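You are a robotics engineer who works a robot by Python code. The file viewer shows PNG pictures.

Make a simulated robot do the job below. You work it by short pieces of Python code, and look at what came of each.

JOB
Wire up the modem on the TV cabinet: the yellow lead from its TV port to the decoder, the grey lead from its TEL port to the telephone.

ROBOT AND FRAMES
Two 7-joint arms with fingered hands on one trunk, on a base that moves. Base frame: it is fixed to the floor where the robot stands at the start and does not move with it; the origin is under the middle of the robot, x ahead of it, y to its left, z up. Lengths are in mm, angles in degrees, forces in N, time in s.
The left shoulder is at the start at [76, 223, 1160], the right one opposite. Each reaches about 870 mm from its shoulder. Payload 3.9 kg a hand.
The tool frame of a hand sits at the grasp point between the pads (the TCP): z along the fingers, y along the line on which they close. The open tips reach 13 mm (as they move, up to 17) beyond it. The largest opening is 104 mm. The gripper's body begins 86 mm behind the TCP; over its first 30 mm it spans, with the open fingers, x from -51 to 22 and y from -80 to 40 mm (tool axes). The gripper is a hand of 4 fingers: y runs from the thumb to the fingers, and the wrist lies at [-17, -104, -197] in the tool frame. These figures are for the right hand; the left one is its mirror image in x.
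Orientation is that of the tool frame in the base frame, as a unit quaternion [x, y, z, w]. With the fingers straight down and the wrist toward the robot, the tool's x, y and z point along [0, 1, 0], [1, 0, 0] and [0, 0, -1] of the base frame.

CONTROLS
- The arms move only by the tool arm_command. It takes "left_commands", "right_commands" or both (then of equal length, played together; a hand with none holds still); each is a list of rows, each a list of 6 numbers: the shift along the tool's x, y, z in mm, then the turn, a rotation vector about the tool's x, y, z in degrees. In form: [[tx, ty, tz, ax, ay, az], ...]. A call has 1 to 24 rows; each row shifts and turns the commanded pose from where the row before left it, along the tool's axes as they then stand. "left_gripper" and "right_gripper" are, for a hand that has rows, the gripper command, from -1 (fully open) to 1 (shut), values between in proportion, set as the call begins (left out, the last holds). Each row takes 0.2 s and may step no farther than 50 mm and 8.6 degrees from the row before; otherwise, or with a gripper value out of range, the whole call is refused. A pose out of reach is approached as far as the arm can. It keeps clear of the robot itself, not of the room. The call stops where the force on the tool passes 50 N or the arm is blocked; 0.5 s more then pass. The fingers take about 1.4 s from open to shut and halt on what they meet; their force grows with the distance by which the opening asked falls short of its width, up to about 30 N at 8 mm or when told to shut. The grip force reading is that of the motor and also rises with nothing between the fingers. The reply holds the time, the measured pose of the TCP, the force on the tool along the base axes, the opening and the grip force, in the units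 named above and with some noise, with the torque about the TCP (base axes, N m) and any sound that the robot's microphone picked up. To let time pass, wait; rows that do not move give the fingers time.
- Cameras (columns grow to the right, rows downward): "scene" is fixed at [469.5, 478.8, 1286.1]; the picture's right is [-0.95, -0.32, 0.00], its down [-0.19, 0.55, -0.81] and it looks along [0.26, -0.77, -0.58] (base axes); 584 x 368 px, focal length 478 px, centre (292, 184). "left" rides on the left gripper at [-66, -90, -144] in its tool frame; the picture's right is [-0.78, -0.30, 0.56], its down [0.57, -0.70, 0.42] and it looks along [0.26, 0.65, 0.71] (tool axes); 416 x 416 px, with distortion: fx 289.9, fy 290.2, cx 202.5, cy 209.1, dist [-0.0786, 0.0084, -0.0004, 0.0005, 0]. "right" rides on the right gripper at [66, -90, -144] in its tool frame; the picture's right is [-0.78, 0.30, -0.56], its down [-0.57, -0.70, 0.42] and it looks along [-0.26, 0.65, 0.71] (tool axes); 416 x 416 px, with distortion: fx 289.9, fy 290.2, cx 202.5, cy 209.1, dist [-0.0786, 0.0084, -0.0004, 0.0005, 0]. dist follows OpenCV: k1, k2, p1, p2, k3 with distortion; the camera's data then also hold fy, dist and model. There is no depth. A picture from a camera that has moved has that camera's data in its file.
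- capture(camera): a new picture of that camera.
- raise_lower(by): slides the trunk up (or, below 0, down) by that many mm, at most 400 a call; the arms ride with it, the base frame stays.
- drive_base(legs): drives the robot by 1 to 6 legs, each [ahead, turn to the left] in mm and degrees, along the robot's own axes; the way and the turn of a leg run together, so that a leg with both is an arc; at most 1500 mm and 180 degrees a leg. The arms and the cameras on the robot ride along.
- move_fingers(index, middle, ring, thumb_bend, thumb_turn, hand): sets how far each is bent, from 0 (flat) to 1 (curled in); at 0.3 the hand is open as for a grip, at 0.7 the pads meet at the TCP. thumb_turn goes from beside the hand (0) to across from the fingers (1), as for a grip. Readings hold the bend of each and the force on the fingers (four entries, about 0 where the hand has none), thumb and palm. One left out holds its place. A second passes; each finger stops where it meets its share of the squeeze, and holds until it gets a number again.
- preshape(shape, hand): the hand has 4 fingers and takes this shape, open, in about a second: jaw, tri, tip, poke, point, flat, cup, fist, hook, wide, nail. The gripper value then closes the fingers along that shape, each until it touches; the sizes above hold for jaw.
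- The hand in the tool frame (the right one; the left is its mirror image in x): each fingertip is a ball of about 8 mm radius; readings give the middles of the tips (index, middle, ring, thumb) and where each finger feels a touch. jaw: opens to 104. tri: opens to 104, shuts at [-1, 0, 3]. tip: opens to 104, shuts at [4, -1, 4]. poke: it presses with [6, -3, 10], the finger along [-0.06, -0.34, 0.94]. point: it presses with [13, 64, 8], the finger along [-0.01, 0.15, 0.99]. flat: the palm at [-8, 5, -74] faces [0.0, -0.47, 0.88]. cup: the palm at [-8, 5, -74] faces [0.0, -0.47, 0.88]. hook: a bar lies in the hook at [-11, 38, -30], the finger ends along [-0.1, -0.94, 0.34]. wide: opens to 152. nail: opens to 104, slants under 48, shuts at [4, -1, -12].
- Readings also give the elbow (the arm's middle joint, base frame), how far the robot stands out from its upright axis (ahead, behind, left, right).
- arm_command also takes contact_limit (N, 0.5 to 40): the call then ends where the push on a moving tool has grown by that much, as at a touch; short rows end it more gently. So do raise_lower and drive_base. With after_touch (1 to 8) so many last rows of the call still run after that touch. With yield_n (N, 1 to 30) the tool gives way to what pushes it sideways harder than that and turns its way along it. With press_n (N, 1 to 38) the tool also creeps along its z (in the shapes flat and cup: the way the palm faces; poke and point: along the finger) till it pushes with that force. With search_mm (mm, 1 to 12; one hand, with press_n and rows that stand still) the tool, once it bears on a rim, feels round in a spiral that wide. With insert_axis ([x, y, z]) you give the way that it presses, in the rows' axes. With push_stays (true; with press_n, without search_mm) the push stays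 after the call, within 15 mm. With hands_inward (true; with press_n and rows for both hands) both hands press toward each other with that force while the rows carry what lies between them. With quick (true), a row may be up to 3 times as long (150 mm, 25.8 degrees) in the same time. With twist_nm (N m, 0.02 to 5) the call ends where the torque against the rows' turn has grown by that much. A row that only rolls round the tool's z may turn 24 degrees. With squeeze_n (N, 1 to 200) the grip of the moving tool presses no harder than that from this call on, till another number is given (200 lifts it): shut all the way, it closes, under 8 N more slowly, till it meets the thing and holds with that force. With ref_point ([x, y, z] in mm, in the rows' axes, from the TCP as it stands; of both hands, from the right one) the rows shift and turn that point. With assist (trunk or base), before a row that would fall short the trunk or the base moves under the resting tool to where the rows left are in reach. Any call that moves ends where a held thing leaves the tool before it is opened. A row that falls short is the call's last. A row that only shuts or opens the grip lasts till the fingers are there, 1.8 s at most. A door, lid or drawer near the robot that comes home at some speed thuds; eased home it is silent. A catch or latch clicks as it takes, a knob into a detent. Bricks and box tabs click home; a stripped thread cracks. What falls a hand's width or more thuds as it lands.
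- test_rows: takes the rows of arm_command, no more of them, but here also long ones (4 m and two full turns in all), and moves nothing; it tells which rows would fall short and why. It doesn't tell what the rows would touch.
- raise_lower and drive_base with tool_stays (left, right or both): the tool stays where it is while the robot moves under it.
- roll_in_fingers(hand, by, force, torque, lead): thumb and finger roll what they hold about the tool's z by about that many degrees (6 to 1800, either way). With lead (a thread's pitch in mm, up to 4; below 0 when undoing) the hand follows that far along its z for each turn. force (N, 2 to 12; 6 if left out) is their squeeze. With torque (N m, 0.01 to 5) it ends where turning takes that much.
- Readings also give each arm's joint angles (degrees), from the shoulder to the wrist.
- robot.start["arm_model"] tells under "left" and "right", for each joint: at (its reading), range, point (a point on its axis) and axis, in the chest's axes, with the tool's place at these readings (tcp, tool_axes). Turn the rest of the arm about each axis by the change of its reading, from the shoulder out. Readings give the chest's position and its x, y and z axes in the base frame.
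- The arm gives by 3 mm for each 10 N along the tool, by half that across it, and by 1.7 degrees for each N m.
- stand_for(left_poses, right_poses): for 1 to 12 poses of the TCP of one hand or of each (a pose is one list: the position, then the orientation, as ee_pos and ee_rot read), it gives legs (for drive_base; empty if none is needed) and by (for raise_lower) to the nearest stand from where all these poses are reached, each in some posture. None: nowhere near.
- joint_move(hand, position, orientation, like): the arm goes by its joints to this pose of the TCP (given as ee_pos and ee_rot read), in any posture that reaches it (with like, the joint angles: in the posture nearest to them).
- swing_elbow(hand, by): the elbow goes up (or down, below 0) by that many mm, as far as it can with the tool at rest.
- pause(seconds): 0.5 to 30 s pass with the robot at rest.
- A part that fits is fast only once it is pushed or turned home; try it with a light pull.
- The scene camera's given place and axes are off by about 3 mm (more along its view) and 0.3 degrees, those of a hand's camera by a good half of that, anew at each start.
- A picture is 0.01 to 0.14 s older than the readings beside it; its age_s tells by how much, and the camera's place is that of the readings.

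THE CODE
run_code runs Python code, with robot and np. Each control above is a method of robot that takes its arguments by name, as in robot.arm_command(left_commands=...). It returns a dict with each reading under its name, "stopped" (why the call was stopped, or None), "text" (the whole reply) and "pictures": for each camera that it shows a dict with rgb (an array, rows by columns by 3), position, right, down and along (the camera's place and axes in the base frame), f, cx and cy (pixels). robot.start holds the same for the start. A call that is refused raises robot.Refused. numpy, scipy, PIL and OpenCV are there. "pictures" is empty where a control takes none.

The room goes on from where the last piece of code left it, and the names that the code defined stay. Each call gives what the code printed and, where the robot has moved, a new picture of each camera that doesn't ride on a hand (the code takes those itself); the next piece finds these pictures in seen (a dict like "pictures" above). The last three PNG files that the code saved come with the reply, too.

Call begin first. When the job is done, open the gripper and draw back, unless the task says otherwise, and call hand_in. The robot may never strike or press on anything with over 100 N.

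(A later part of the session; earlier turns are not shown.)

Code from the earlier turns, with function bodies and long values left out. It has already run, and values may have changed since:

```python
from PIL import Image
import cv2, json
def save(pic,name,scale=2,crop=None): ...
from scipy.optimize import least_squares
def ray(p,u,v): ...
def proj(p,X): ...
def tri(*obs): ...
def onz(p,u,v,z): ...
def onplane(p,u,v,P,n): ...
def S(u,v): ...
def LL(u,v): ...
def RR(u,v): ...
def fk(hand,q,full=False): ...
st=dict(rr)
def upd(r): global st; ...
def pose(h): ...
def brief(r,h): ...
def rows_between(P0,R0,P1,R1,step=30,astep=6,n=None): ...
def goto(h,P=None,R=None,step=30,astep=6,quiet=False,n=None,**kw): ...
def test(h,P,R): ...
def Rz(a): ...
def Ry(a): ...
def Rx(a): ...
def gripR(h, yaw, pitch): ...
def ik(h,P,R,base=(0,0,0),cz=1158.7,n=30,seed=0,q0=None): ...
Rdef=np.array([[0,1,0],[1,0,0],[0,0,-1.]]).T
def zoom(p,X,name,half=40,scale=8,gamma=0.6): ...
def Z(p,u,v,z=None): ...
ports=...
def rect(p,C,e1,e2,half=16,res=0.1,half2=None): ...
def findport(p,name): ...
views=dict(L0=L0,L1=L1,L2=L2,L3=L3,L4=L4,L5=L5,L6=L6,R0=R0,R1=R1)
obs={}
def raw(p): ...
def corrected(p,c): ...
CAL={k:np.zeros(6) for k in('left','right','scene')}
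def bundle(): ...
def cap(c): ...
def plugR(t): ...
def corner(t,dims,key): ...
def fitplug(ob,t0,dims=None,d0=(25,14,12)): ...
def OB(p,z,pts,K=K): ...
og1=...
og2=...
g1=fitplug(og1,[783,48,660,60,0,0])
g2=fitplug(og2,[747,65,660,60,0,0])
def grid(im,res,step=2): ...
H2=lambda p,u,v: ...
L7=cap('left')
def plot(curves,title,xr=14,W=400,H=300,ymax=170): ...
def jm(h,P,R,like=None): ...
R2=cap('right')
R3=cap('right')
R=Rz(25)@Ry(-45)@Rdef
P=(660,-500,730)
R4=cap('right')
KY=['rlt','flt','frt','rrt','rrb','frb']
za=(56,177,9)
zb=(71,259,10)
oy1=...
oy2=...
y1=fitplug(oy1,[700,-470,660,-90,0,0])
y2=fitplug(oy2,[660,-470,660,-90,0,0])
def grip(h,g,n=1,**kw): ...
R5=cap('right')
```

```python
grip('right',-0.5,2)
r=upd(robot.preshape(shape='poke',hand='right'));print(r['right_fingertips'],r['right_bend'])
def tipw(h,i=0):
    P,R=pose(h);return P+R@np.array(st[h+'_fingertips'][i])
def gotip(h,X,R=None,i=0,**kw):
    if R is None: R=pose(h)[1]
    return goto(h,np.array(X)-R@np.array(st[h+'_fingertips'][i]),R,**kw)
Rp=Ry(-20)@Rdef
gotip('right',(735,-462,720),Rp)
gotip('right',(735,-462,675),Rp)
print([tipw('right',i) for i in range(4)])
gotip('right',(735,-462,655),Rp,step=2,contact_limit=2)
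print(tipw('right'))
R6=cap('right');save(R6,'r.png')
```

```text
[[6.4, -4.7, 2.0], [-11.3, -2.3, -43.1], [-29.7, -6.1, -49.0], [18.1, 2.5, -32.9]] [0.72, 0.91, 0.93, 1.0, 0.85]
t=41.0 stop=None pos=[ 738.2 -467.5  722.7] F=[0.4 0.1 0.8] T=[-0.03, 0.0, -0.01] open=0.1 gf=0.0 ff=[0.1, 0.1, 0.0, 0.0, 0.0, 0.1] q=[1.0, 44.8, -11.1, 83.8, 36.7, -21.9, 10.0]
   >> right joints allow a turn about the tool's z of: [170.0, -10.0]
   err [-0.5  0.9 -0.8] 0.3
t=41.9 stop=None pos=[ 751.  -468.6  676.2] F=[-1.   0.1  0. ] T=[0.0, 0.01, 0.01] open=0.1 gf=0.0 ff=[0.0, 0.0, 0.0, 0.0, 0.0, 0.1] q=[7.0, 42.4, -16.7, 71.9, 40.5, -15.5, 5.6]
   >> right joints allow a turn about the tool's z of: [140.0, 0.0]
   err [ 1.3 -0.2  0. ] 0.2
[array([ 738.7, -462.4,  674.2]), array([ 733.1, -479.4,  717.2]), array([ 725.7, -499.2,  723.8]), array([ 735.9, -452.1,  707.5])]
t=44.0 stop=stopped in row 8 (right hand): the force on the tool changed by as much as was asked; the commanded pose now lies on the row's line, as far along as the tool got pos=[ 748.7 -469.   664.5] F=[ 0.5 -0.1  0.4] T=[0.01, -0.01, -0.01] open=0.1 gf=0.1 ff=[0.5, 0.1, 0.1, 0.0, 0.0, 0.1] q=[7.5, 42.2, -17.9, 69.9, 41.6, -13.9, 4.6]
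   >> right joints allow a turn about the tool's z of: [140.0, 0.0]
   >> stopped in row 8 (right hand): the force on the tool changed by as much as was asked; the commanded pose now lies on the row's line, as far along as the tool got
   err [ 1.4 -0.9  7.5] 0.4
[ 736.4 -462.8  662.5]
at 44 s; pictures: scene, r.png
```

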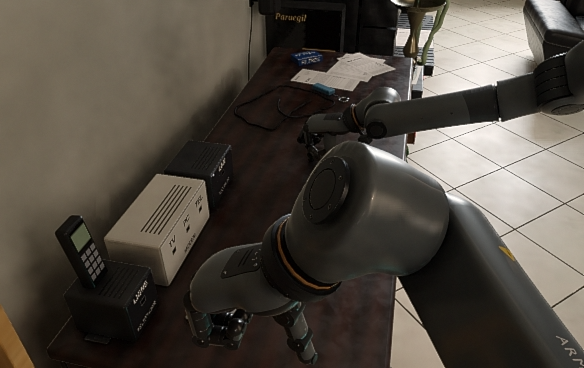

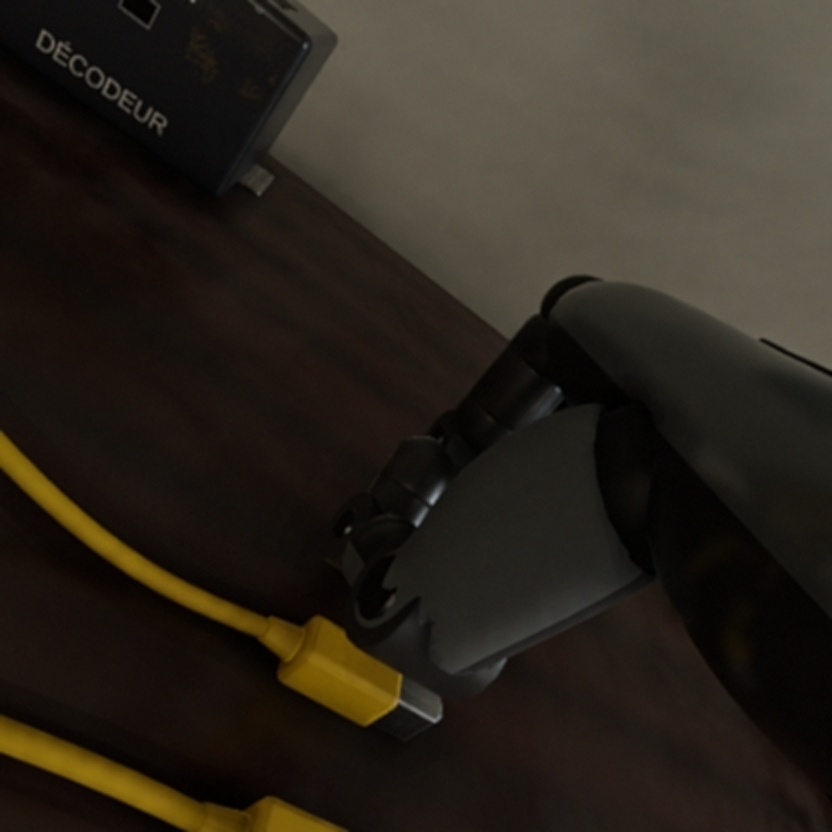

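```python
gotip('right',(735,-462,720),Rp,quiet=True)
r=upd(robot.preshape(shape='point',hand='right'));print(r['right_fingertips'],r['right_bend'])
Rp=Ry(-8)@Rdef
gotip('right',(698.5,-463,700),Rp,quiet=True)
gotip('right',(698.5,-463,683),Rp)
print([tipw('right',i) for i in range(4)])
R7=cap('right');save(R7,'r.png')
def wire(p,t,im=None,z=None,dims=(26,12,14),nose=(13.5,8,11.7),col=(0,255,0)):
    u0,v0,s=z or p['_z'];R=plugR(t)
    for (x0,x1,w,h) in((-dims[0],0,dims[1],dims[2]),(0,nose[0],nose[1],nose[2])):
        c=np.array([[x,y*w/2,zz*h/2] for x in(x0,x1) for y in(-1,1) for zz in(-1,1)])
        uv=(proj(p,t[:3]+c@R.T)-[u0,v0]+.5)*s-.5
        for i in range(8):
            for b in(1,2,4):
                if not i&b: cv2.line(im,tuple(int(x) for x in uv[i]),tuple(int(x) for x in uv[i|b]),col,1,cv2.LINE_AA)
    return im
im=zoom(R7,(690,-466,665),None,50,9);wire(R7,y1,im);wire(R7,y2,im)
u0,v0,s=R7['_z'];c=(proj(R7,tipw('right'))-[u0,v0]+.5)*s-.5;cv2.circle(im,tuple(int(x) for x in c),int(8*290/np.linalg.norm(tipw('right')-R7['position'])*s),(255,0,0),1)
Image.fromarray(im).save('z1.png');print(R7['_z'])
```

```text
[[12.9, 62.4, 1.8], [-11.2, -7.8, -50.3], [-30.5, -9.5, -59.2], [21.3, 32.9, -26.9]] [0.26, 0.96, 0.98, 0.95, 0.83]
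t=48.4 stop=None pos=[ 639.9 -475.2  675.3] F=[-0.4  0.7 -0.2] T=[-0.01, 0.0, 0.0] open=0.1 gf=0.1 ff=[0.0, 0.0, 0.0, 0.1, 0.0, 0.0] q=[-10.7, 50.7, -11.5, 92.1, 40.1, -28.1, 11.7]
   >> right joints allow a turn about the tool's z of: [190.0, -10.0]
   err [ 0.7 -0.1 -2. ] 0.4
[array([ 699.2, -462.8,  680.7]), array([ 625.6, -485.9,  729.2]), array([ 621.5, -505.8,  734.2]), array([ 665.9, -456.4,  706.4])]
(146, 159, 9)
at 48 s; pictures: scene, r.png, z1.png
```

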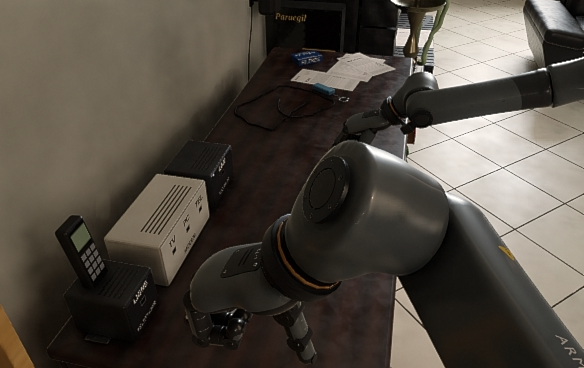

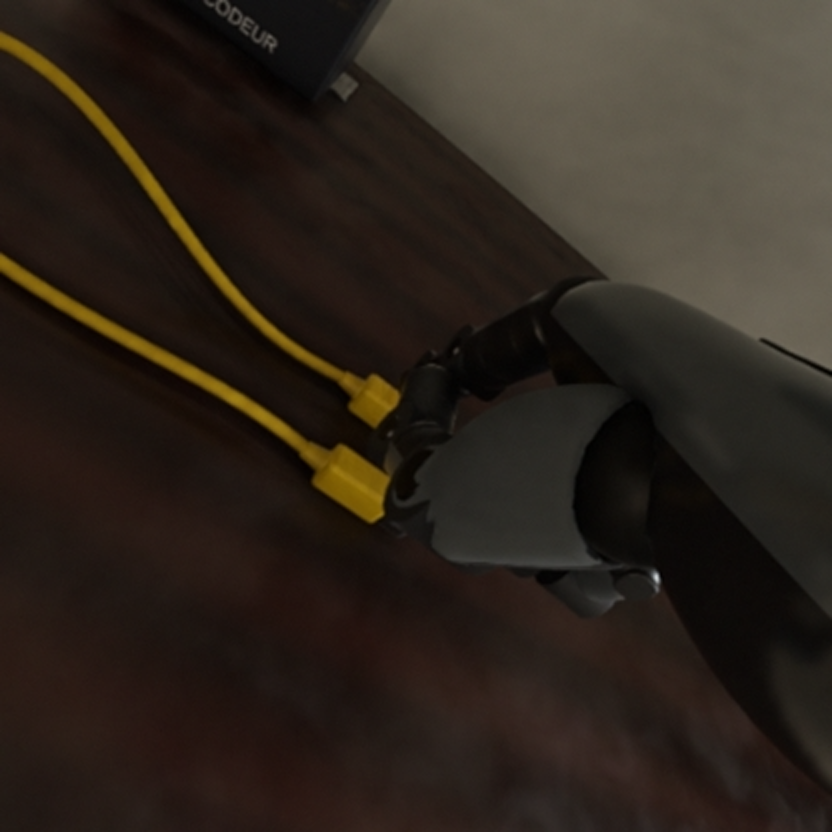

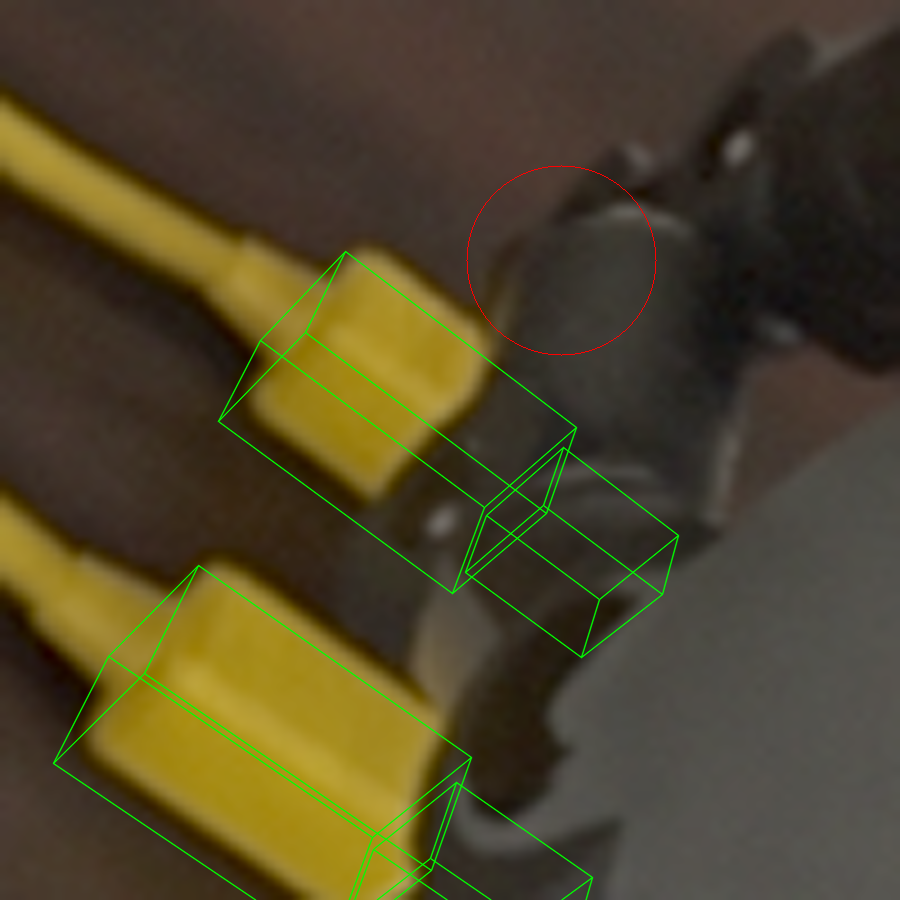

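```python
goto('right',pose('right')[0]+[0,0,70],quiet=True)
upd(robot.preshape(shape='tip',hand='right'))
CV=[]
for P,R in [((720,-330,770),Ry(-20)@Rdef),((745,-260,745),Rz(15)@Ry(-30)@Rdef),((740,-300,750),Rz(35)@Ry(-15)@Rdef),((740,-230,760),Rz(-20)@Ry(-10)@Rdef),((760,-250,740),gripR('right',25,25)),((790,-190,740),gripR('right',5,30))]:
    t=test('right',P,R);print(t.split('\n')[0])
    if not t.startswith('every'): continue
    goto('right',P,R);robot.pause(seconds=0.5);CV.append(cap('right'))
Image.fromarray(np.vstack([np.hstack([CV[i]['rgb'] if i<len(CV) else 0*CV[0]['rgb'] for i in range(j,j+3)]) for j in(0,3)])).save('t.png')
```

```text
every row is in reach
t=52.3 stop=None pos=[ 718.5 -330.   770.5] F=[-0.3  0.3  0.6] T=[0.01, -0.01, -0.02] open=102.3 gf=0.1 ff=[0.0, 0.1, 0.0, 0.0, 0.1, 0.0] q=[-4.3, 32.7, -12.2, 104.7, 8.2, -38.6, 27.7]
   >> right joints allow a turn about the tool's z of: [70.0, -40.0]
   err [-1.5  0.   0.5] 0.5
every row is in reach
t=54.0 stop=None pos=[ 746.1 -259.6  746.6] F=[0.6 0.  0.3] T=[0.0, -0.02, 0.0] open=102.3 gf=0.1 ff=[0.0, 0.1, 0.1, 0.0, 0.0, 0.0] q=[-0.5, 33.6, -21.1, 96.0, 13.1, -17.2, 19.2]
   >> right joints allow a turn about the tool's z of: [40.0, -310.0]
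   err [1.1 0.4 1.6] 0.5
every row is in reach
t=56.2 stop=None pos=[ 739.1 -299.8  747.7] F=[ 0.5  0.1 -0.5] T=[-0.01, 0.0, 0.01] open=102.3 gf=0.1 ff=[0.1, 0.0, 0.0, 0.1, 0.1, 0.1] q=[47.7, 75.8, -81.2, 96.4, 90.4, -2.5, -11.3]
   >> right joints allow a turn about the tool's z of: [0.0, 0.0]
   err [-0.9  0.2 -2.3] 0.6
every row is in reach
t=59.3 stop=None pos=[ 739.3 -229.   760.8] F=[-0.4 -0.9 -0.5] T=[0.01, -0.03, 0.01] open=102.3 gf=0.0 ff=[0.1, 0.0, 0.0, 0.1, 0.0, 0.0] q=[12.2, 27.9, -31.0, 98.1, -9.8, -67.3, 61.9]
   >> right joints allow a turn about the tool's z of: [140.0, -240.0]
   err [-0.7  1.   0.8] 0.4
every row is in reach
t=62.0 stop=None pos=[ 759.9 -249.3  739.2] F=[-0.3  0.4  0.5] T=[0.0, -0.01, -0.01] open=102.3 gf=0.1 ff=[0.1, 0.0, 0.1, 0.0, 0.0, 0.0] q=[11.7, 11.8, -19.4, 86.8, -22.9, -71.2, 100.7]
   >> right joints allow a turn about the tool's z of: [120.0, -360.0]
   err [-0.1  0.7 -0.8] 0.2
every row is in reach
t=63.9 stop=None pos=[ 792.  -191.7  739.5] F=[0.4 0.2 0. ] T=[0.02, 0.02, 0.02] open=102.3 gf=0.0 ff=[0.0, 0.1, 0.0, 0.0, 0.0, 0.0] q=[26.4, 9.8, -33.7, 69.9, -23.7, -84.6, 133.8]
   >> right joints allow a turn about the tool's z of: [80.0, -360.0]
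   err [ 2.  -1.7 -0.5] 0.4
at 64 s; pictures: scene, t.png
```

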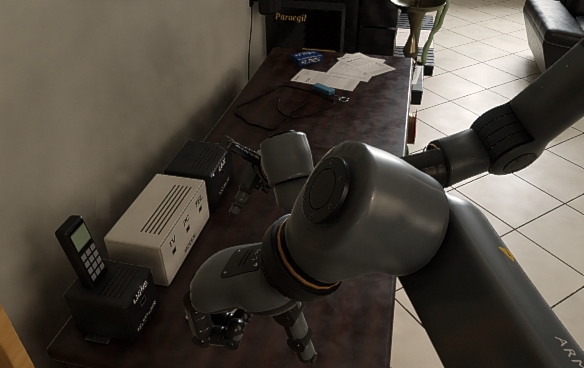

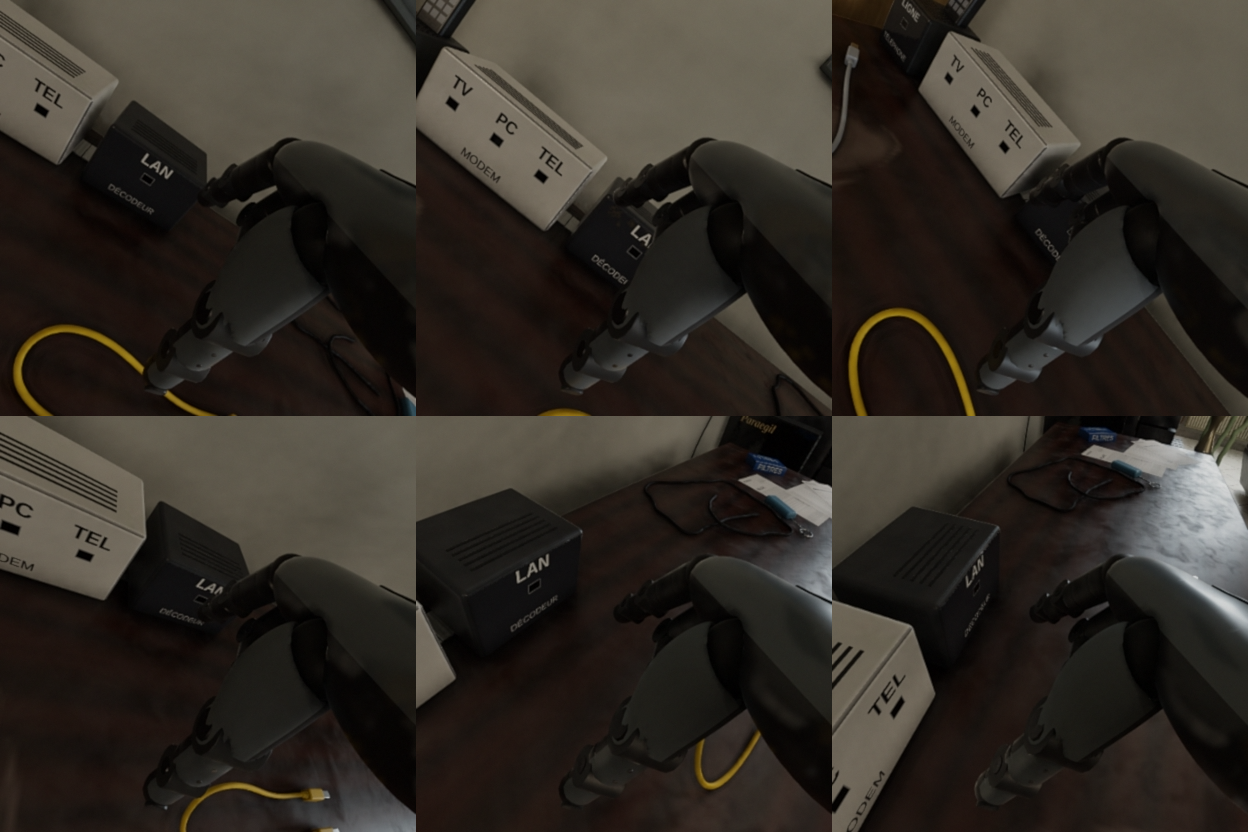

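```python
YAW=5.7;nI=Rz(YAW)@[1,0,0];tI=Rz(YAW)@[0,1,0]
use={0:['TEL','LAN'],1:['TV','PC','TEL','LAN'],2:['TV','PC','TEL','LIGNE'],3:['PC','TEL'],4:['LAN'],5:['TEL']}
extra={f'C{i}':(CV[i],use[i]) for i in use};extra.update(R4=(R4,['PC','TEL','LAN']),R5=(R5,['PC','TEL','LAN']),L7=(L7,['TV']))
tiles=[]
for vn,(p,ns) in extra.items():
    views[vn]=p
    for n in ns:
        o=findport(p,n);print(vn,n,o[0],o[1],round(o[2],1));obs[vn,n]=o[0];tiles.append((255*(o[3]/255.)**.6).astype(np.uint8))
while len(tiles)%7: tiles.append(0*tiles[0])
Image.fromarray(np.vstack([np.hstack(tiles[i:i+7]) for i in range(0,len(tiles),7)])).save('t.png')
o=bundle()
for (k,uv),e in zip(obs.items(),o.fun[:2*len(obs)].reshape(-1,2)*.4):
    if np.linalg.norm(e)>0.8: print(k,e)
for p in(R2,R3,R6,R7): p.update(corrected(p,CAL['right']))
y1=fitplug(oy1,y1);y2=fitplug(oy2,y2);y1=y1[:6];y2=y2[:6]
g1=fitplug(og1,g1[:6])[:6];g2=fitplug(og2,g2[:6])[:6]
```

```text
C0 TEL [ 41. 110.] [-3.2  1.  13.3  9.3  1.2] 5.1
C0 LAN [146.9 178.9] [-2.7  0.7 12.3  8.3  1.2] 5.6
C1 TV [ 35.9 103.1] [-1.2  0.7 13.   9.2  1.1] 2.9
C1 PC [ 80.1 139.6] [-0.9  0.6 13.2  9.3  1.1] 2.7
C1 TEL [124.6 176.1] [-0.9  0.1 13.2  9.2  1.2] 2.0
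C1 LAN [218.  251.9] [-0.4 -0.7 12.1  8.3  1.1] 3.8
C2 TV [116.3  78. ] [ 0.3 -0.2 11.4  7.7  1.1] 1.8
C2 PC [142.8 110.8] [ 0.3 -0.2 11.3  7.6  1. ] 1.4
C2 TEL [171.7 146.6] [-0.3 -0.4 11.4  7.6  0.9] 1.4
C2 LIGNE [71.8 23.1] [-1.7 -0.3 12.1  8.3  1.6] 2.3
C3 PC [  7.9 110.8] [-6.   0.5 13.7  6.5  0.8] 18.7
C3 TEL [ 84.3 139.3] [-4.   0.5 13.5  9.3  1.2] 2.6
C4 LAN [118.1 169.7] [-6.   0.2 12.8  8.3  1.3] 2.8
C5 TEL [ 65.5 290.5] [-6.   1.5 13.7  9.1  1.3] 6.1
R4 PC [18.3 98.9] [-1.4  1.8 11.1  7.5  1.3] 7.1
R4 TEL [ 44.1 119.4] [-2.3  1.1 11.3  7.4  1.2] 7.5
R4 LAN [105.2 167.6] [-3.7  0.  12.3  8.   1.5] 4.2
R5 PC [29.4 62.7] [-2.3  2.6 11.4  7.3  1.3] 7.7
R5 TEL [61.7 89.4] [-2.6  2.6 11.2  7.2  1.3] 10.4
R5 LAN [134.7 145.6] [ 3.1 -3.4 16.  10.9  2.7] 12.2
L7 TV [218.   31.4] [-1.  -1.4 12.9  8.7  1.1] 3.1
TV [860.5 -33.2 704.1] [0.3 0.4 0.5]
PC [865.3 -92.5 704.6] [0.3 0.3 0.5]
TEL [ 871.3 -152.6  704.2] [0.3 0.3 0.5]
LAN [ 885.6 -282.5  703.7] [0.5 0.3 0.5]
LIGNE [849.6  81.9 703.7] [0.5 0.5 0.6]
left [-1.3, 2.06, 3.32, -0.21, 0.2, 0.12]
right [-0.1, 3.14, 5.95, 0.21, -0.18, 0.17]
scene [1.73, 1.34, 0.2, 0.17, -0.17, -0.5]
rms 0.6058986812588231
('L4', 'TEL') [ 0.8 -0.1]
('L5', 'PC') [-0.8 -0. ]
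('L5', 'LAN') [-1.   0.2]
('L6', 'TV') [0.2 1.4]
('L6', 'PC') [0.2 1.4]
('R1', 'PC') [-1.   0.2]
('C1', 'PC') [-1.1 -0.5]
('C1', 'TEL') [-0.9  0.1]
('C2', 'PC') [-0.2 -0.9]
('C3', 'PC') [2.  0.8]
('C3', 'TEL') [0.6 0.5]
('C4', 'LAN') [ 0.9 -0.6]
('C5', 'TEL') [-0.9  0.3]
('R4', 'TEL') [0.5 0.6]
('R4', 'LAN') [1.  1.2]
('R5', 'PC') [ 0.6 -0.8]
('R5', 'TEL') [ 0.7 -0.6]
('R5', 'LAN') [-3.2 -0.6]
Traceback (most recent call last):
  File "code23", line 16, in <module>
    y1=fitplug(oy1,y1);y2=fitplug(oy2,y2);y1=y1[:6];y2=y2[:6]
  File "code10", line 10, in fitplug
    o=least_squares(f,np.r_[t0,d0] if dims is None else np.array(t0,float))
  File "code10", line 9, in f
    return np.concatenate([proj(p,corner(x[:6],d,k))-[u,v] for k,(p,u,v) in ob])
                                  ~~~~~~^^^^^^^^^^^
  File "code10", line 4, in corner
    L,W,H=dims
    ^^^^^
ValueError: too many values to unpack (expected 3)
at 64 s; pictures: t.png
```

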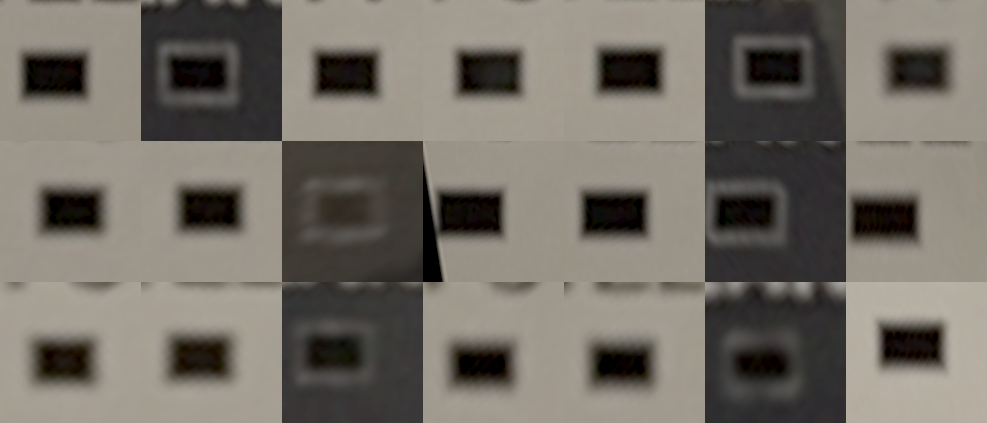

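```python
for k in[('C3','PC'),('R5','LAN'),('R4','LAN')]: obs.pop(k,None)
for (vn,n) in list(obs):
    o=findport(views[vn],n)
    if np.abs(o[1][:2]).max()<3: obs[vn,n]=o[0]
    else: print('far',vn,n,o[1])
def bundle():
    names=list(ports);cams=list(CAL);vs=list(views);nv=len(vs)
    def f(x):
        P=x[:15].reshape(5,3);C=dict(zip(cams,x[15:33].reshape(3,6)));V=dict(zip(vs,x[33:].reshape(nv,6)));r=[]
        cv={vn:corrected(p,C[p['name']]+V[vn]) for vn,p in views.items()}
        for (vn,n),uv in obs.items(): r+=list((proj(cv[vn],P[names.index(n)])-uv)/0.25)
        for k in cams: s=2 if k=='scene' else 1;r+=list(C[k][:3]/(np.array([1.7,1.7,3.5])*s))+list(C[k][3:]/(.2*s))
        r+=list((x[33:].reshape(nv,6)/[.4,.4,.4,.06,.06,.06]).ravel())
        return np.array(r)
    o=least_squares(f,np.r_[np.ravel([ports[n] for n in names]),np.ravel([CAL[k] for k in cams]),np.zeros(6*nv)])
    sd=np.sqrt(np.diag(np.linalg.inv(o.jac.T@o.jac)))
    for i,n in enumerate(names): ports[n]=o.x[3*i:3*i+3];print(n,ports[n],sd[3*i:3*i+3])
    for i,k in enumerate(cams): CAL[k]=o.x[15+6*i:21+6*i];print(k,np.round(CAL[k],2).tolist(),np.round(sd[15+6*i:21+6*i],2).tolist())
    print('rms',np.sqrt(np.mean(o.fun[:2*len(obs)]**2))*.25,'view rms',np.sqrt((o.x[33:].reshape(nv,6)**2).mean(0)).round(2).tolist())
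    for p in views.values(): p.update(corrected(p,CAL[p['name']]))
    return o
o=bundle()
d=ports['TV']-ports['TEL'];print('yaw',np.degrees(np.arctan2(-d[0],d[1])))
for p in(R2,R3,R6,R7): p.update(corrected(p,CAL['right']))
y1=fitplug(oy1,y1[:6])[:6];y2=fitplug(oy2,y2[:6])[:6]
g1=fitplug(og1,g1[:6])[:6];g2=fitplug(og2,g2[:6])[:6]
im=zoom(R7,(690,-466,665),None,50,9);wire(R7,y1,im);wire(R7,y2,im);Image.fromarray(im).save('z1.png')
```

```text
far L0 LAN [-4.8 -4.3 15.7  9.6  2. ]
TV [860.  -33.7 705.3] [0.4 0.5 0.8]
PC [865.7 -93.3 705.3] [0.4 0.5 0.8]
TEL [ 871.6 -152.9  705.2] [0.4 0.4 0.8]
LAN [ 884.7 -282.3  704.9] [0.8 0.4 0.9]
LIGNE [849.6  80.8 705. ] [0.6 0.7 0.9]
left [-0.71, 0.88, 3.25, -0.2, 0.1, 0.16] [0.7, 0.83, 0.65, 0.09, 0.09, 0.09]
right [-0.29, 1.54, 4.83, 0.07, 0.02, 0.11] [0.69, 0.65, 0.79, 0.09, 0.1, 0.09]
scene [1.75, 1.05, 2.45, 0.25, -0.22, -0.67] [2.91, 2.92, 3.45, 0.18, 0.18, 0.25]
rms 0.09736321975649054 view rms [0.26, 0.21, 0.15, 0.03, 0.04, 0.02]
yaw 5.574462573397523
[ 696.9 -473.5  661.7  -91.2   -0.2    0.    25.6   11.2   13.2] rms px 0.77
[ 656.8 -473.3  662.2  -91.8   -1.6    0.5   25.2   11.2   13.2] rms px 0.84
[783.   50.3 660.8  67.    1.1  -0.5  25.6  11.7  13. ] rms px 0.52
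[746.5  66.3 660.2  68.   -0.8  -0.7  25.7  11.7  13. ] rms px 0.49
at 64 s; pictures: z1.png
```

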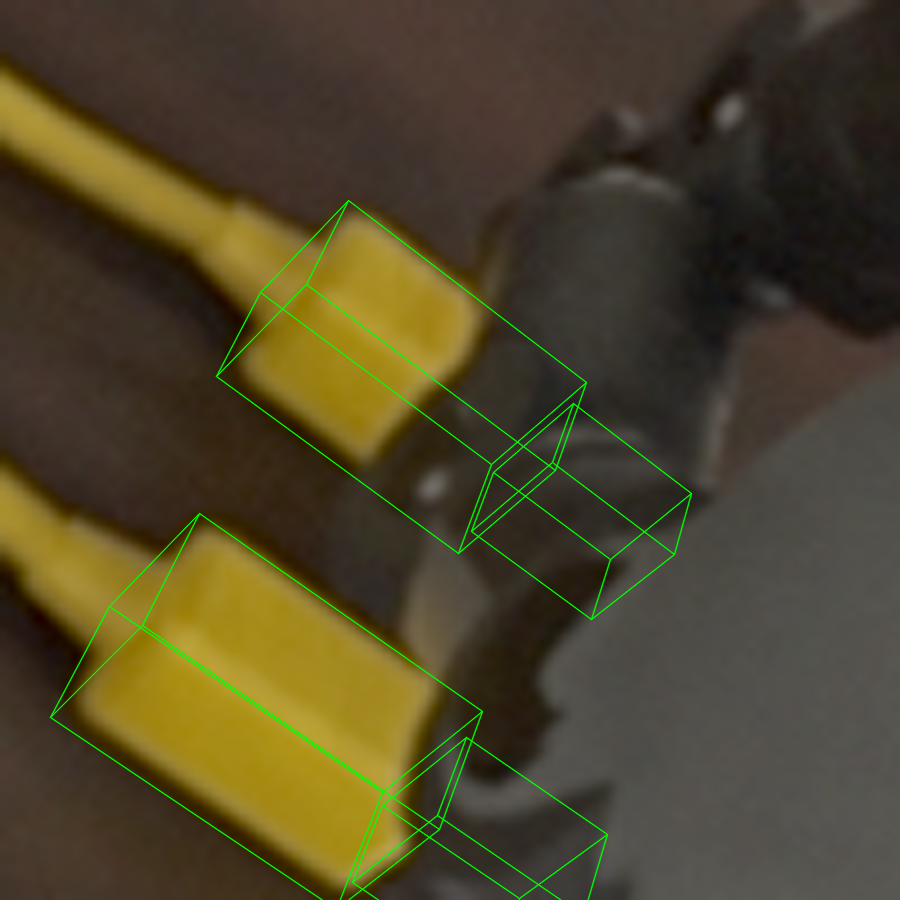

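```python
goto('right',(720,-300,800),Rz(-20)@Ry(-10)@Rdef,quiet=True)
print(test('right',(642,-473,700),Rdef))
goto('right',(642,-473,760),Rdef)
c=y1[:3]+plugR(y1)@[-12,0,0]
gotip('right',(c[0]+2.5,c[1],695),Rdef,quiet=True)
gotip('right',(c[0]+2.5,c[1],682),Rdef,quiet=True);print(tipw('right'))
gotip('right',(c[0]+2.5,c[1],672),Rdef,step=1,contact_limit=1.5);print(tipw('right'))
A=cap('right');_=zoom(A,(690,-466,665),'z1.png',60,7)
```

```text
every row is in reach
right fingertips at the last pose, as now bent (base frame): [[697.0, -460.0, 697.0], [637.0, -483.0, 747.0], [635.0, -502.0, 755.0], [581.0, -472.0, 700.0]]
t=69.2 stop=None pos=[ 641.1 -474.9  760.7] F=[0.9 0.7 0.2] T=[-0.05, 0.02, 0.0] open=102.3 gf=0.0 ff=[0.1, 0.0, 0.1, 0.1, 0.1, 0.0] q=[-4.3, 82.1, -25.9, 104.2, 51.9, -29.7, 33.6]
   >> right joints allow a turn about the tool's z of: [120.0, -10.0]
   err [-0.9 -1.9  0.7] 0.6
[ 699.8 -461.7  682.4]
t=73.6 stop=stopped in row 11 (right hand): the force on the tool changed by as much as was asked; the commanded pose now lies on the row's line, as far along as the tool got pos=[ 643.4 -471.6  678.7] F=[0.6 0.2 2.2] T=[-0.02, -0.02, -0.01] open=104.1 gf=0.1 ff=[0.9, 0.0, 0.0, 0.0, 0.1, 0.0] q=[0.1, 67.7, -32.4, 91.4, 42.6, -26.6, 30.9]
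   >> right joints allow a turn about the tool's z of: [160.0, -10.0]
   >> stopped in row 11 (right hand): the force on the tool changed by as much as was asked; the commanded pose now lies on the row's line, as far along as the tool got
   err [0.1 1.6 2.9] 0.3
[ 703.9 -460.   676.4]
z1.png origin 141 155 scale 7
at 74 s; pictures: scene, z1.png
```

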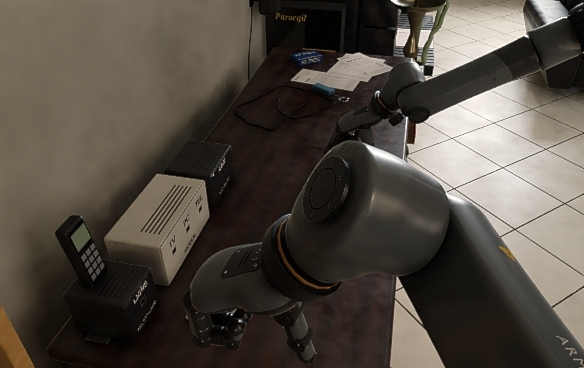

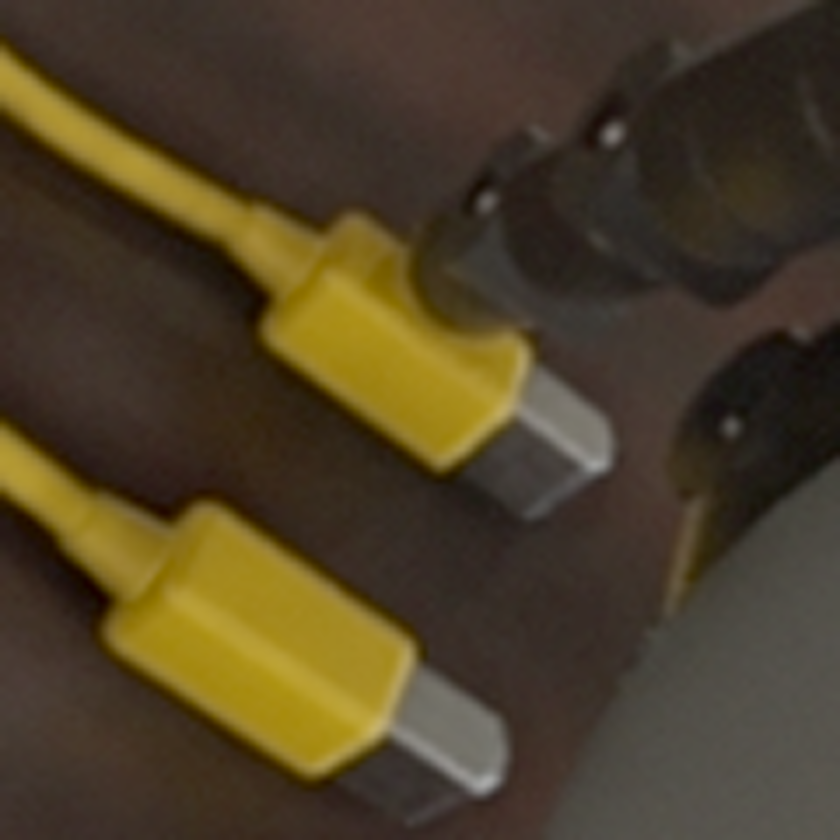

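```python
def step(h,d,n=1,rot=(0,0,0),**kw):
    P,R=pose(h);d=R.T@np.array(d,float)/n;rv=R.T@np.array(rot,float)/n
    if 'grip' in kw: kw[h+'_gripper']=kw.pop('grip')
    return upd(robot.arm_command(**{h+'_commands':[[float(x) for x in list(d)+list(rv)]]*n},**kw))
T=[]
for dz in(0,0,-0.5,-1):
    r=step('right',(4,0,dz),2);print(tipw('right'),r['right_force'],r['right_finger forces'][0],r['stopped'])
    A=cap('right');T.append(zoom(A,(690,-466,665),None,50,5))
Image.fromarray(np.vstack([np.hstack(T[:2]),np.hstack(T[2:])])).save('t.png');save(A,'r.png')
```

```text
[ 705.9 -461.4  675.9] [-0.3, 0.2, 0.5] 1.1 None
[ 709.9 -461.8  676.7] [0.4, 0.5, 1.6] 1.1 None
[ 708.8 -460.1  674.1] [-0.3, 0.6, 0.6] 1.5 None
[ 708.6 -462.7  674.4] [0.6, 0.1, 3.4] 3.5 None
at 78 s; pictures: scene, t.png, r.png
```

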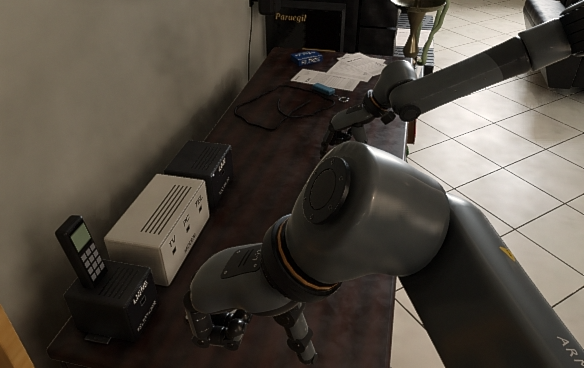

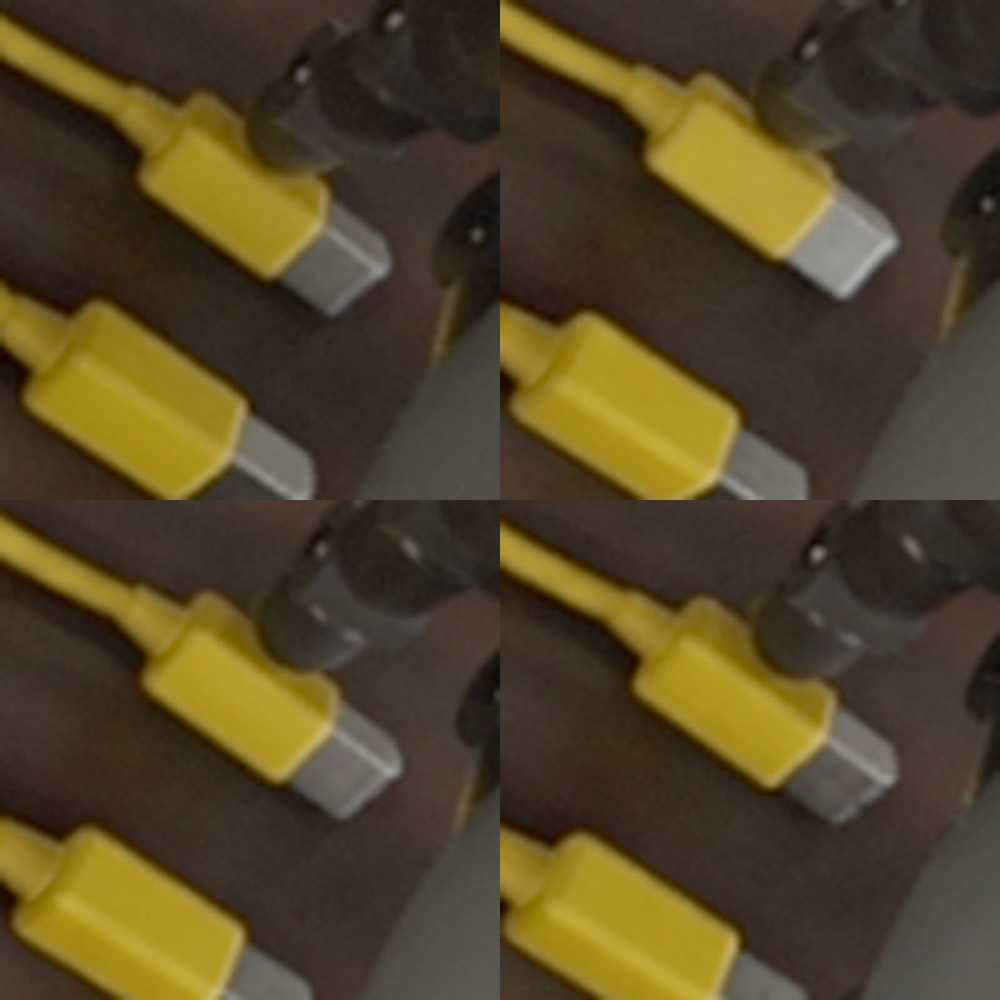

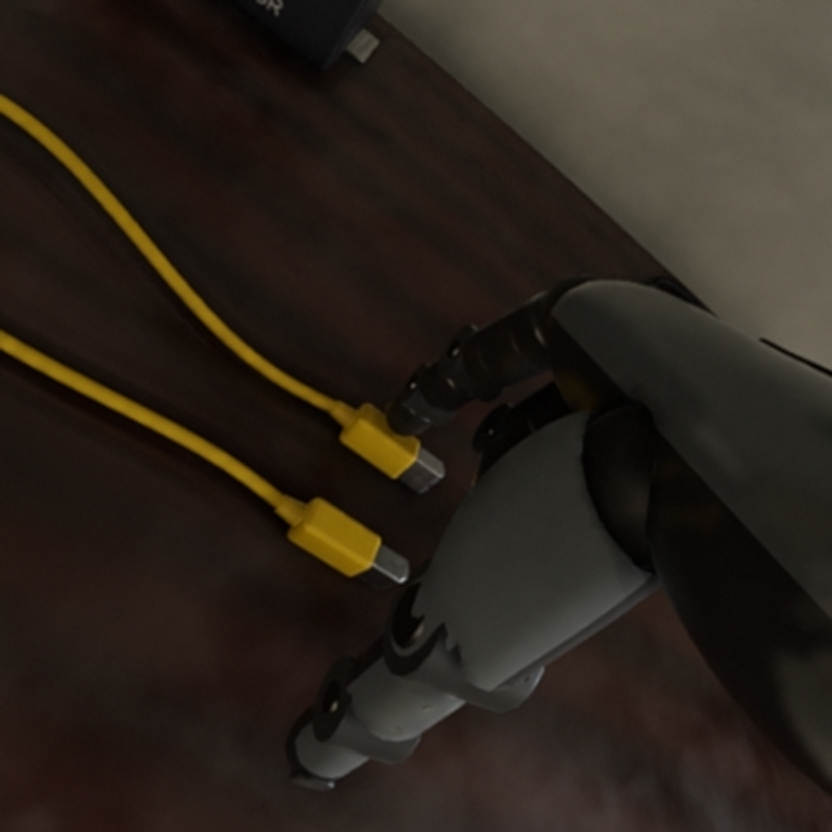

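```python
T=[]
for dz in(1,0.5,0,0):
    r=step('right',(3,0,dz),2);print(tipw('right'),pose('right')[0],r['right_fingertips'][0],r['right_force'],r['right_finger forces'][0],r['stopped'])
    A=cap('right');T.append(zoom(A,(690,-466,665),None,50,5))
Image.fromarray(np.vstack([np.hstack(T[:2]),np.hstack(T[2:])])).save('t.png');save(A,'r.png')
```

```text
[ 712.4 -463.4  675.2] [ 664.  -473.5  680. ] [10.3, 48.4, 4.7] [1.2, -0.7, 2.1] 1.7 None
[ 712.8 -462.7  673.6] [ 665.8 -472.9  678.7] [10.4, 47.0, 4.9] [0.3, -0.5, 0.0] 0.4 None
[ 725.1 -461.7  676.4] [ 669.4 -473.5  679.8] [12.0, 55.7, 3.1] [-0.1, -0.1, -0.2] 0.0 None
[ 730.2 -460.7  675.8] [ 673.2 -472.6  679.7] [12.2, 57.0, 3.6] [0.7, 0.1, -0.3] 0.0 None
at 82 s; pictures: scene, t.png, r.png
```

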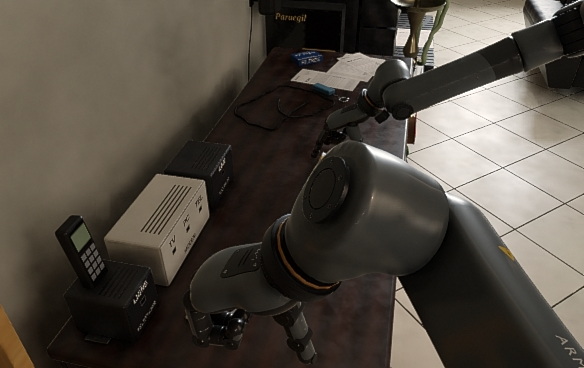

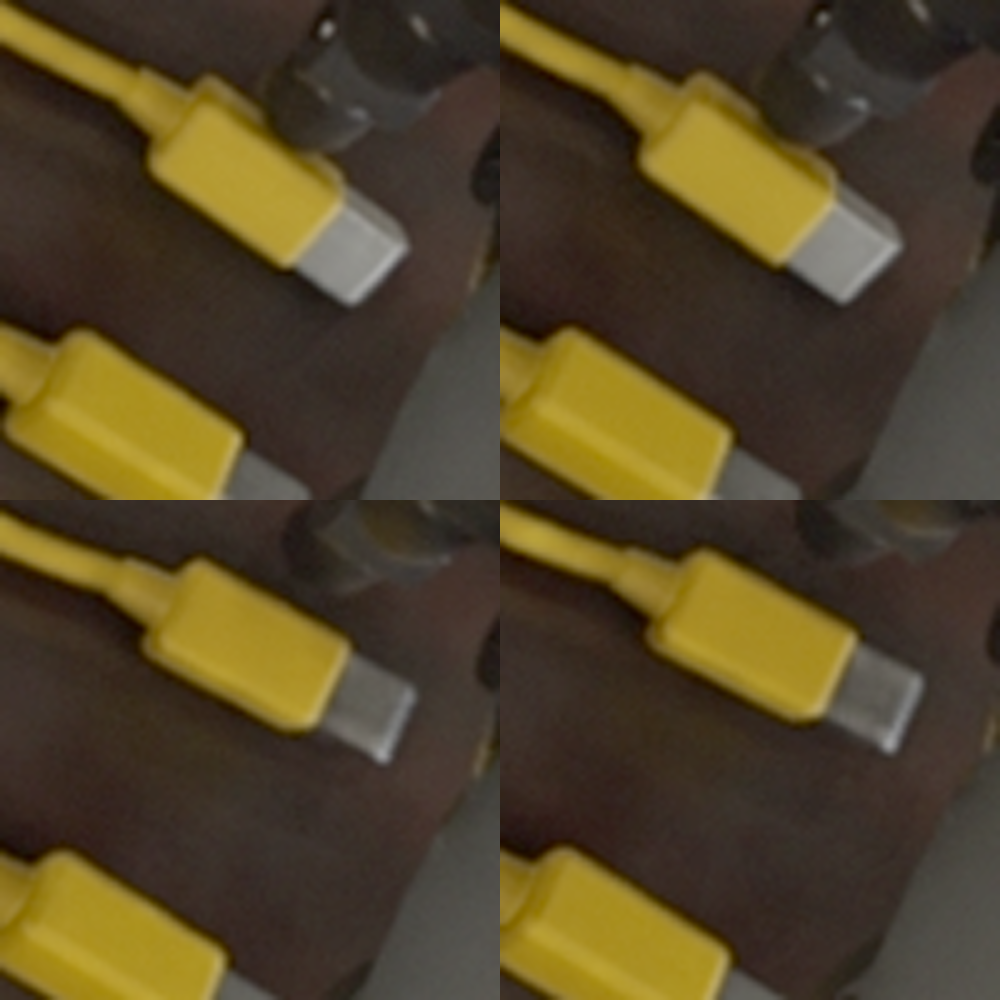

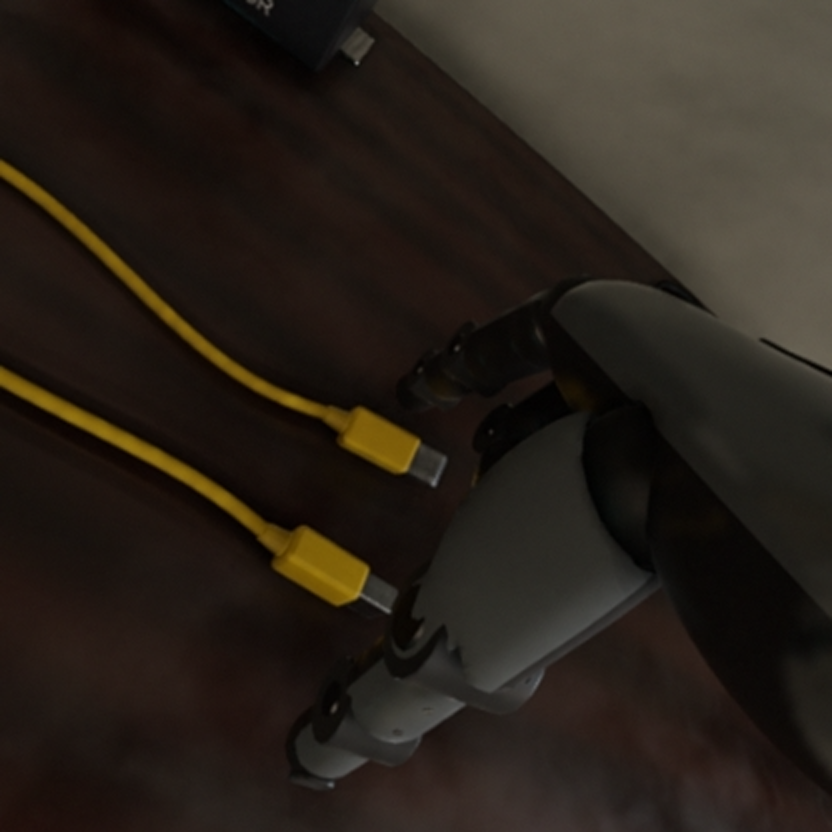

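```python
step('right',(0,0,30),3)
goto('right',(675,-525,715),Rdef,quiet=True);A1=cap('right')
goto('right',(670,-510,740),Rz(12)@Ry(-25)@Rdef,quiet=True)
goto('right',(675,-500,730),Rz(20)@Ry(-42)@Rdef);A2=cap('right')
_=zoom(A1,(688,-468,660),'z1.png',56,8,gamma=.7);_=zoom(A2,(688,-468,660),'z2.png',56,8,gamma=.7)
```

```text
t=87.1 stop=None pos=[ 675.7 -499.5  730.5] F=[1.1 0.3 0.3] T=[0.02, 0.02, -0.01] open=98.8 gf=0.0 ff=[0.0, 0.0, 0.0, 0.1, 0.0, 0.1] q=[14.1, 73.7, -66.2, 70.8, 57.2, 46.9, 19.4]
   >> right joints allow a turn about the tool's z of: [70.0, -250.0]
   err [0.7 0.5 0.5] 0.4
z1.png origin 49 179 scale 8
z2.png origin 49 255 scale 8
at 87 s; pictures: scene, z1.png, z2.png
```

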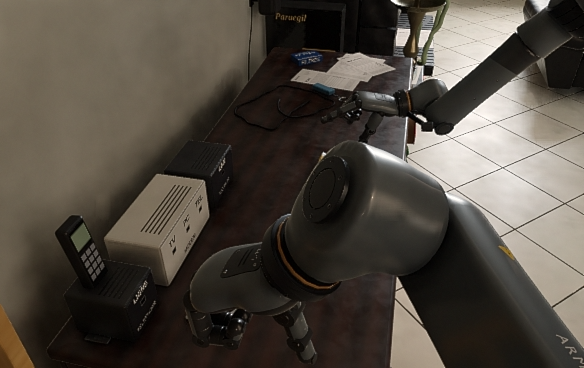

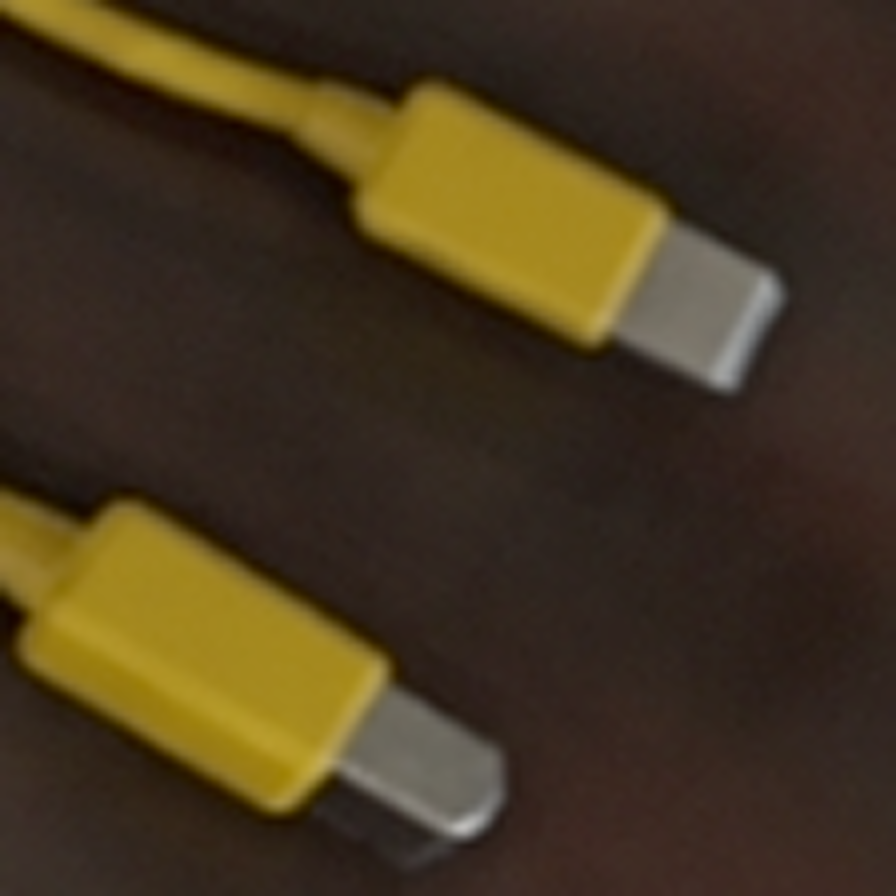

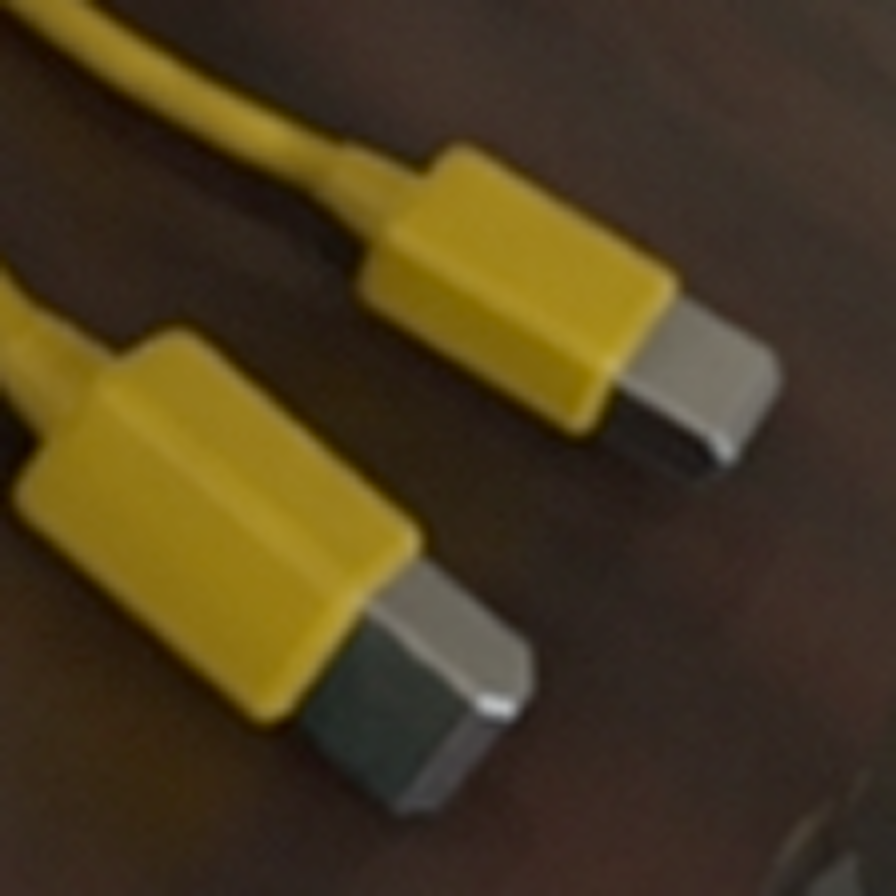

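```python
za=(49,179,8);zb=(49,255,8)
y2=fitplug(OB(A1,za,[(122,490),(398,665),(322,755),(45,600),(10,652),(280,822)],KY)+OB(A2,zb,[(182,318),(430,538),(350,597),(100,372),(5,497),(265,732)],KY),y2[:6])[:6]
y1=fitplug(OB(A1,za,[(428,72),(678,212),(595,355),(345,210)],KY)+OB(A2,zb,[(460,135),(688,282),(612,368),(385,225),(348,292),(580,443)],KY),y1[:6])[:6]
c=y2[:3]+plugR(y2)@[-12,0,7]
goto('right',(690,-480,760),Rz(10)@Ry(-20)@Rdef,quiet=True)
gotip('right',(c[0]-2,c[1],730),Rdef,i=3,quiet=True)
gotip('right',(c[0]-2,c[1],684),Rdef,i=3);print(c,tipw('right',3))
A=cap('right');save(A,'r.png')
```

```text
[ 659.4 -473.5  661.1  -90.3   -0.    -2.    25.4   11.1   13. ] rms px 0.8
[ 708.9 -473.7  666.5  -88.1   -7.2   19.5   25.8   14.8    9.9] rms px 0.56
t=92.0 stop=None pos=[ 720.2 -460.3  684.2] F=[ 0.  -0.2  0.5] T=[0.06, 0.0, -0.03] open=98.8 gf=0.0 ff=[0.0, 0.0, 0.1, 0.1, 0.0, 0.0] q=[82.8, 61.4, -139.3, 76.7, 152.3, 6.8, -18.8]
   >> right joints allow a turn about the tool's z of: [0.0, -10.0]
   err [ 1.8  0.8 -0.6] 0.2
[ 659.7 -461.5  668.1] [ 659.5 -460.9  683.4]
at 92 s; pictures: scene, r.png
```

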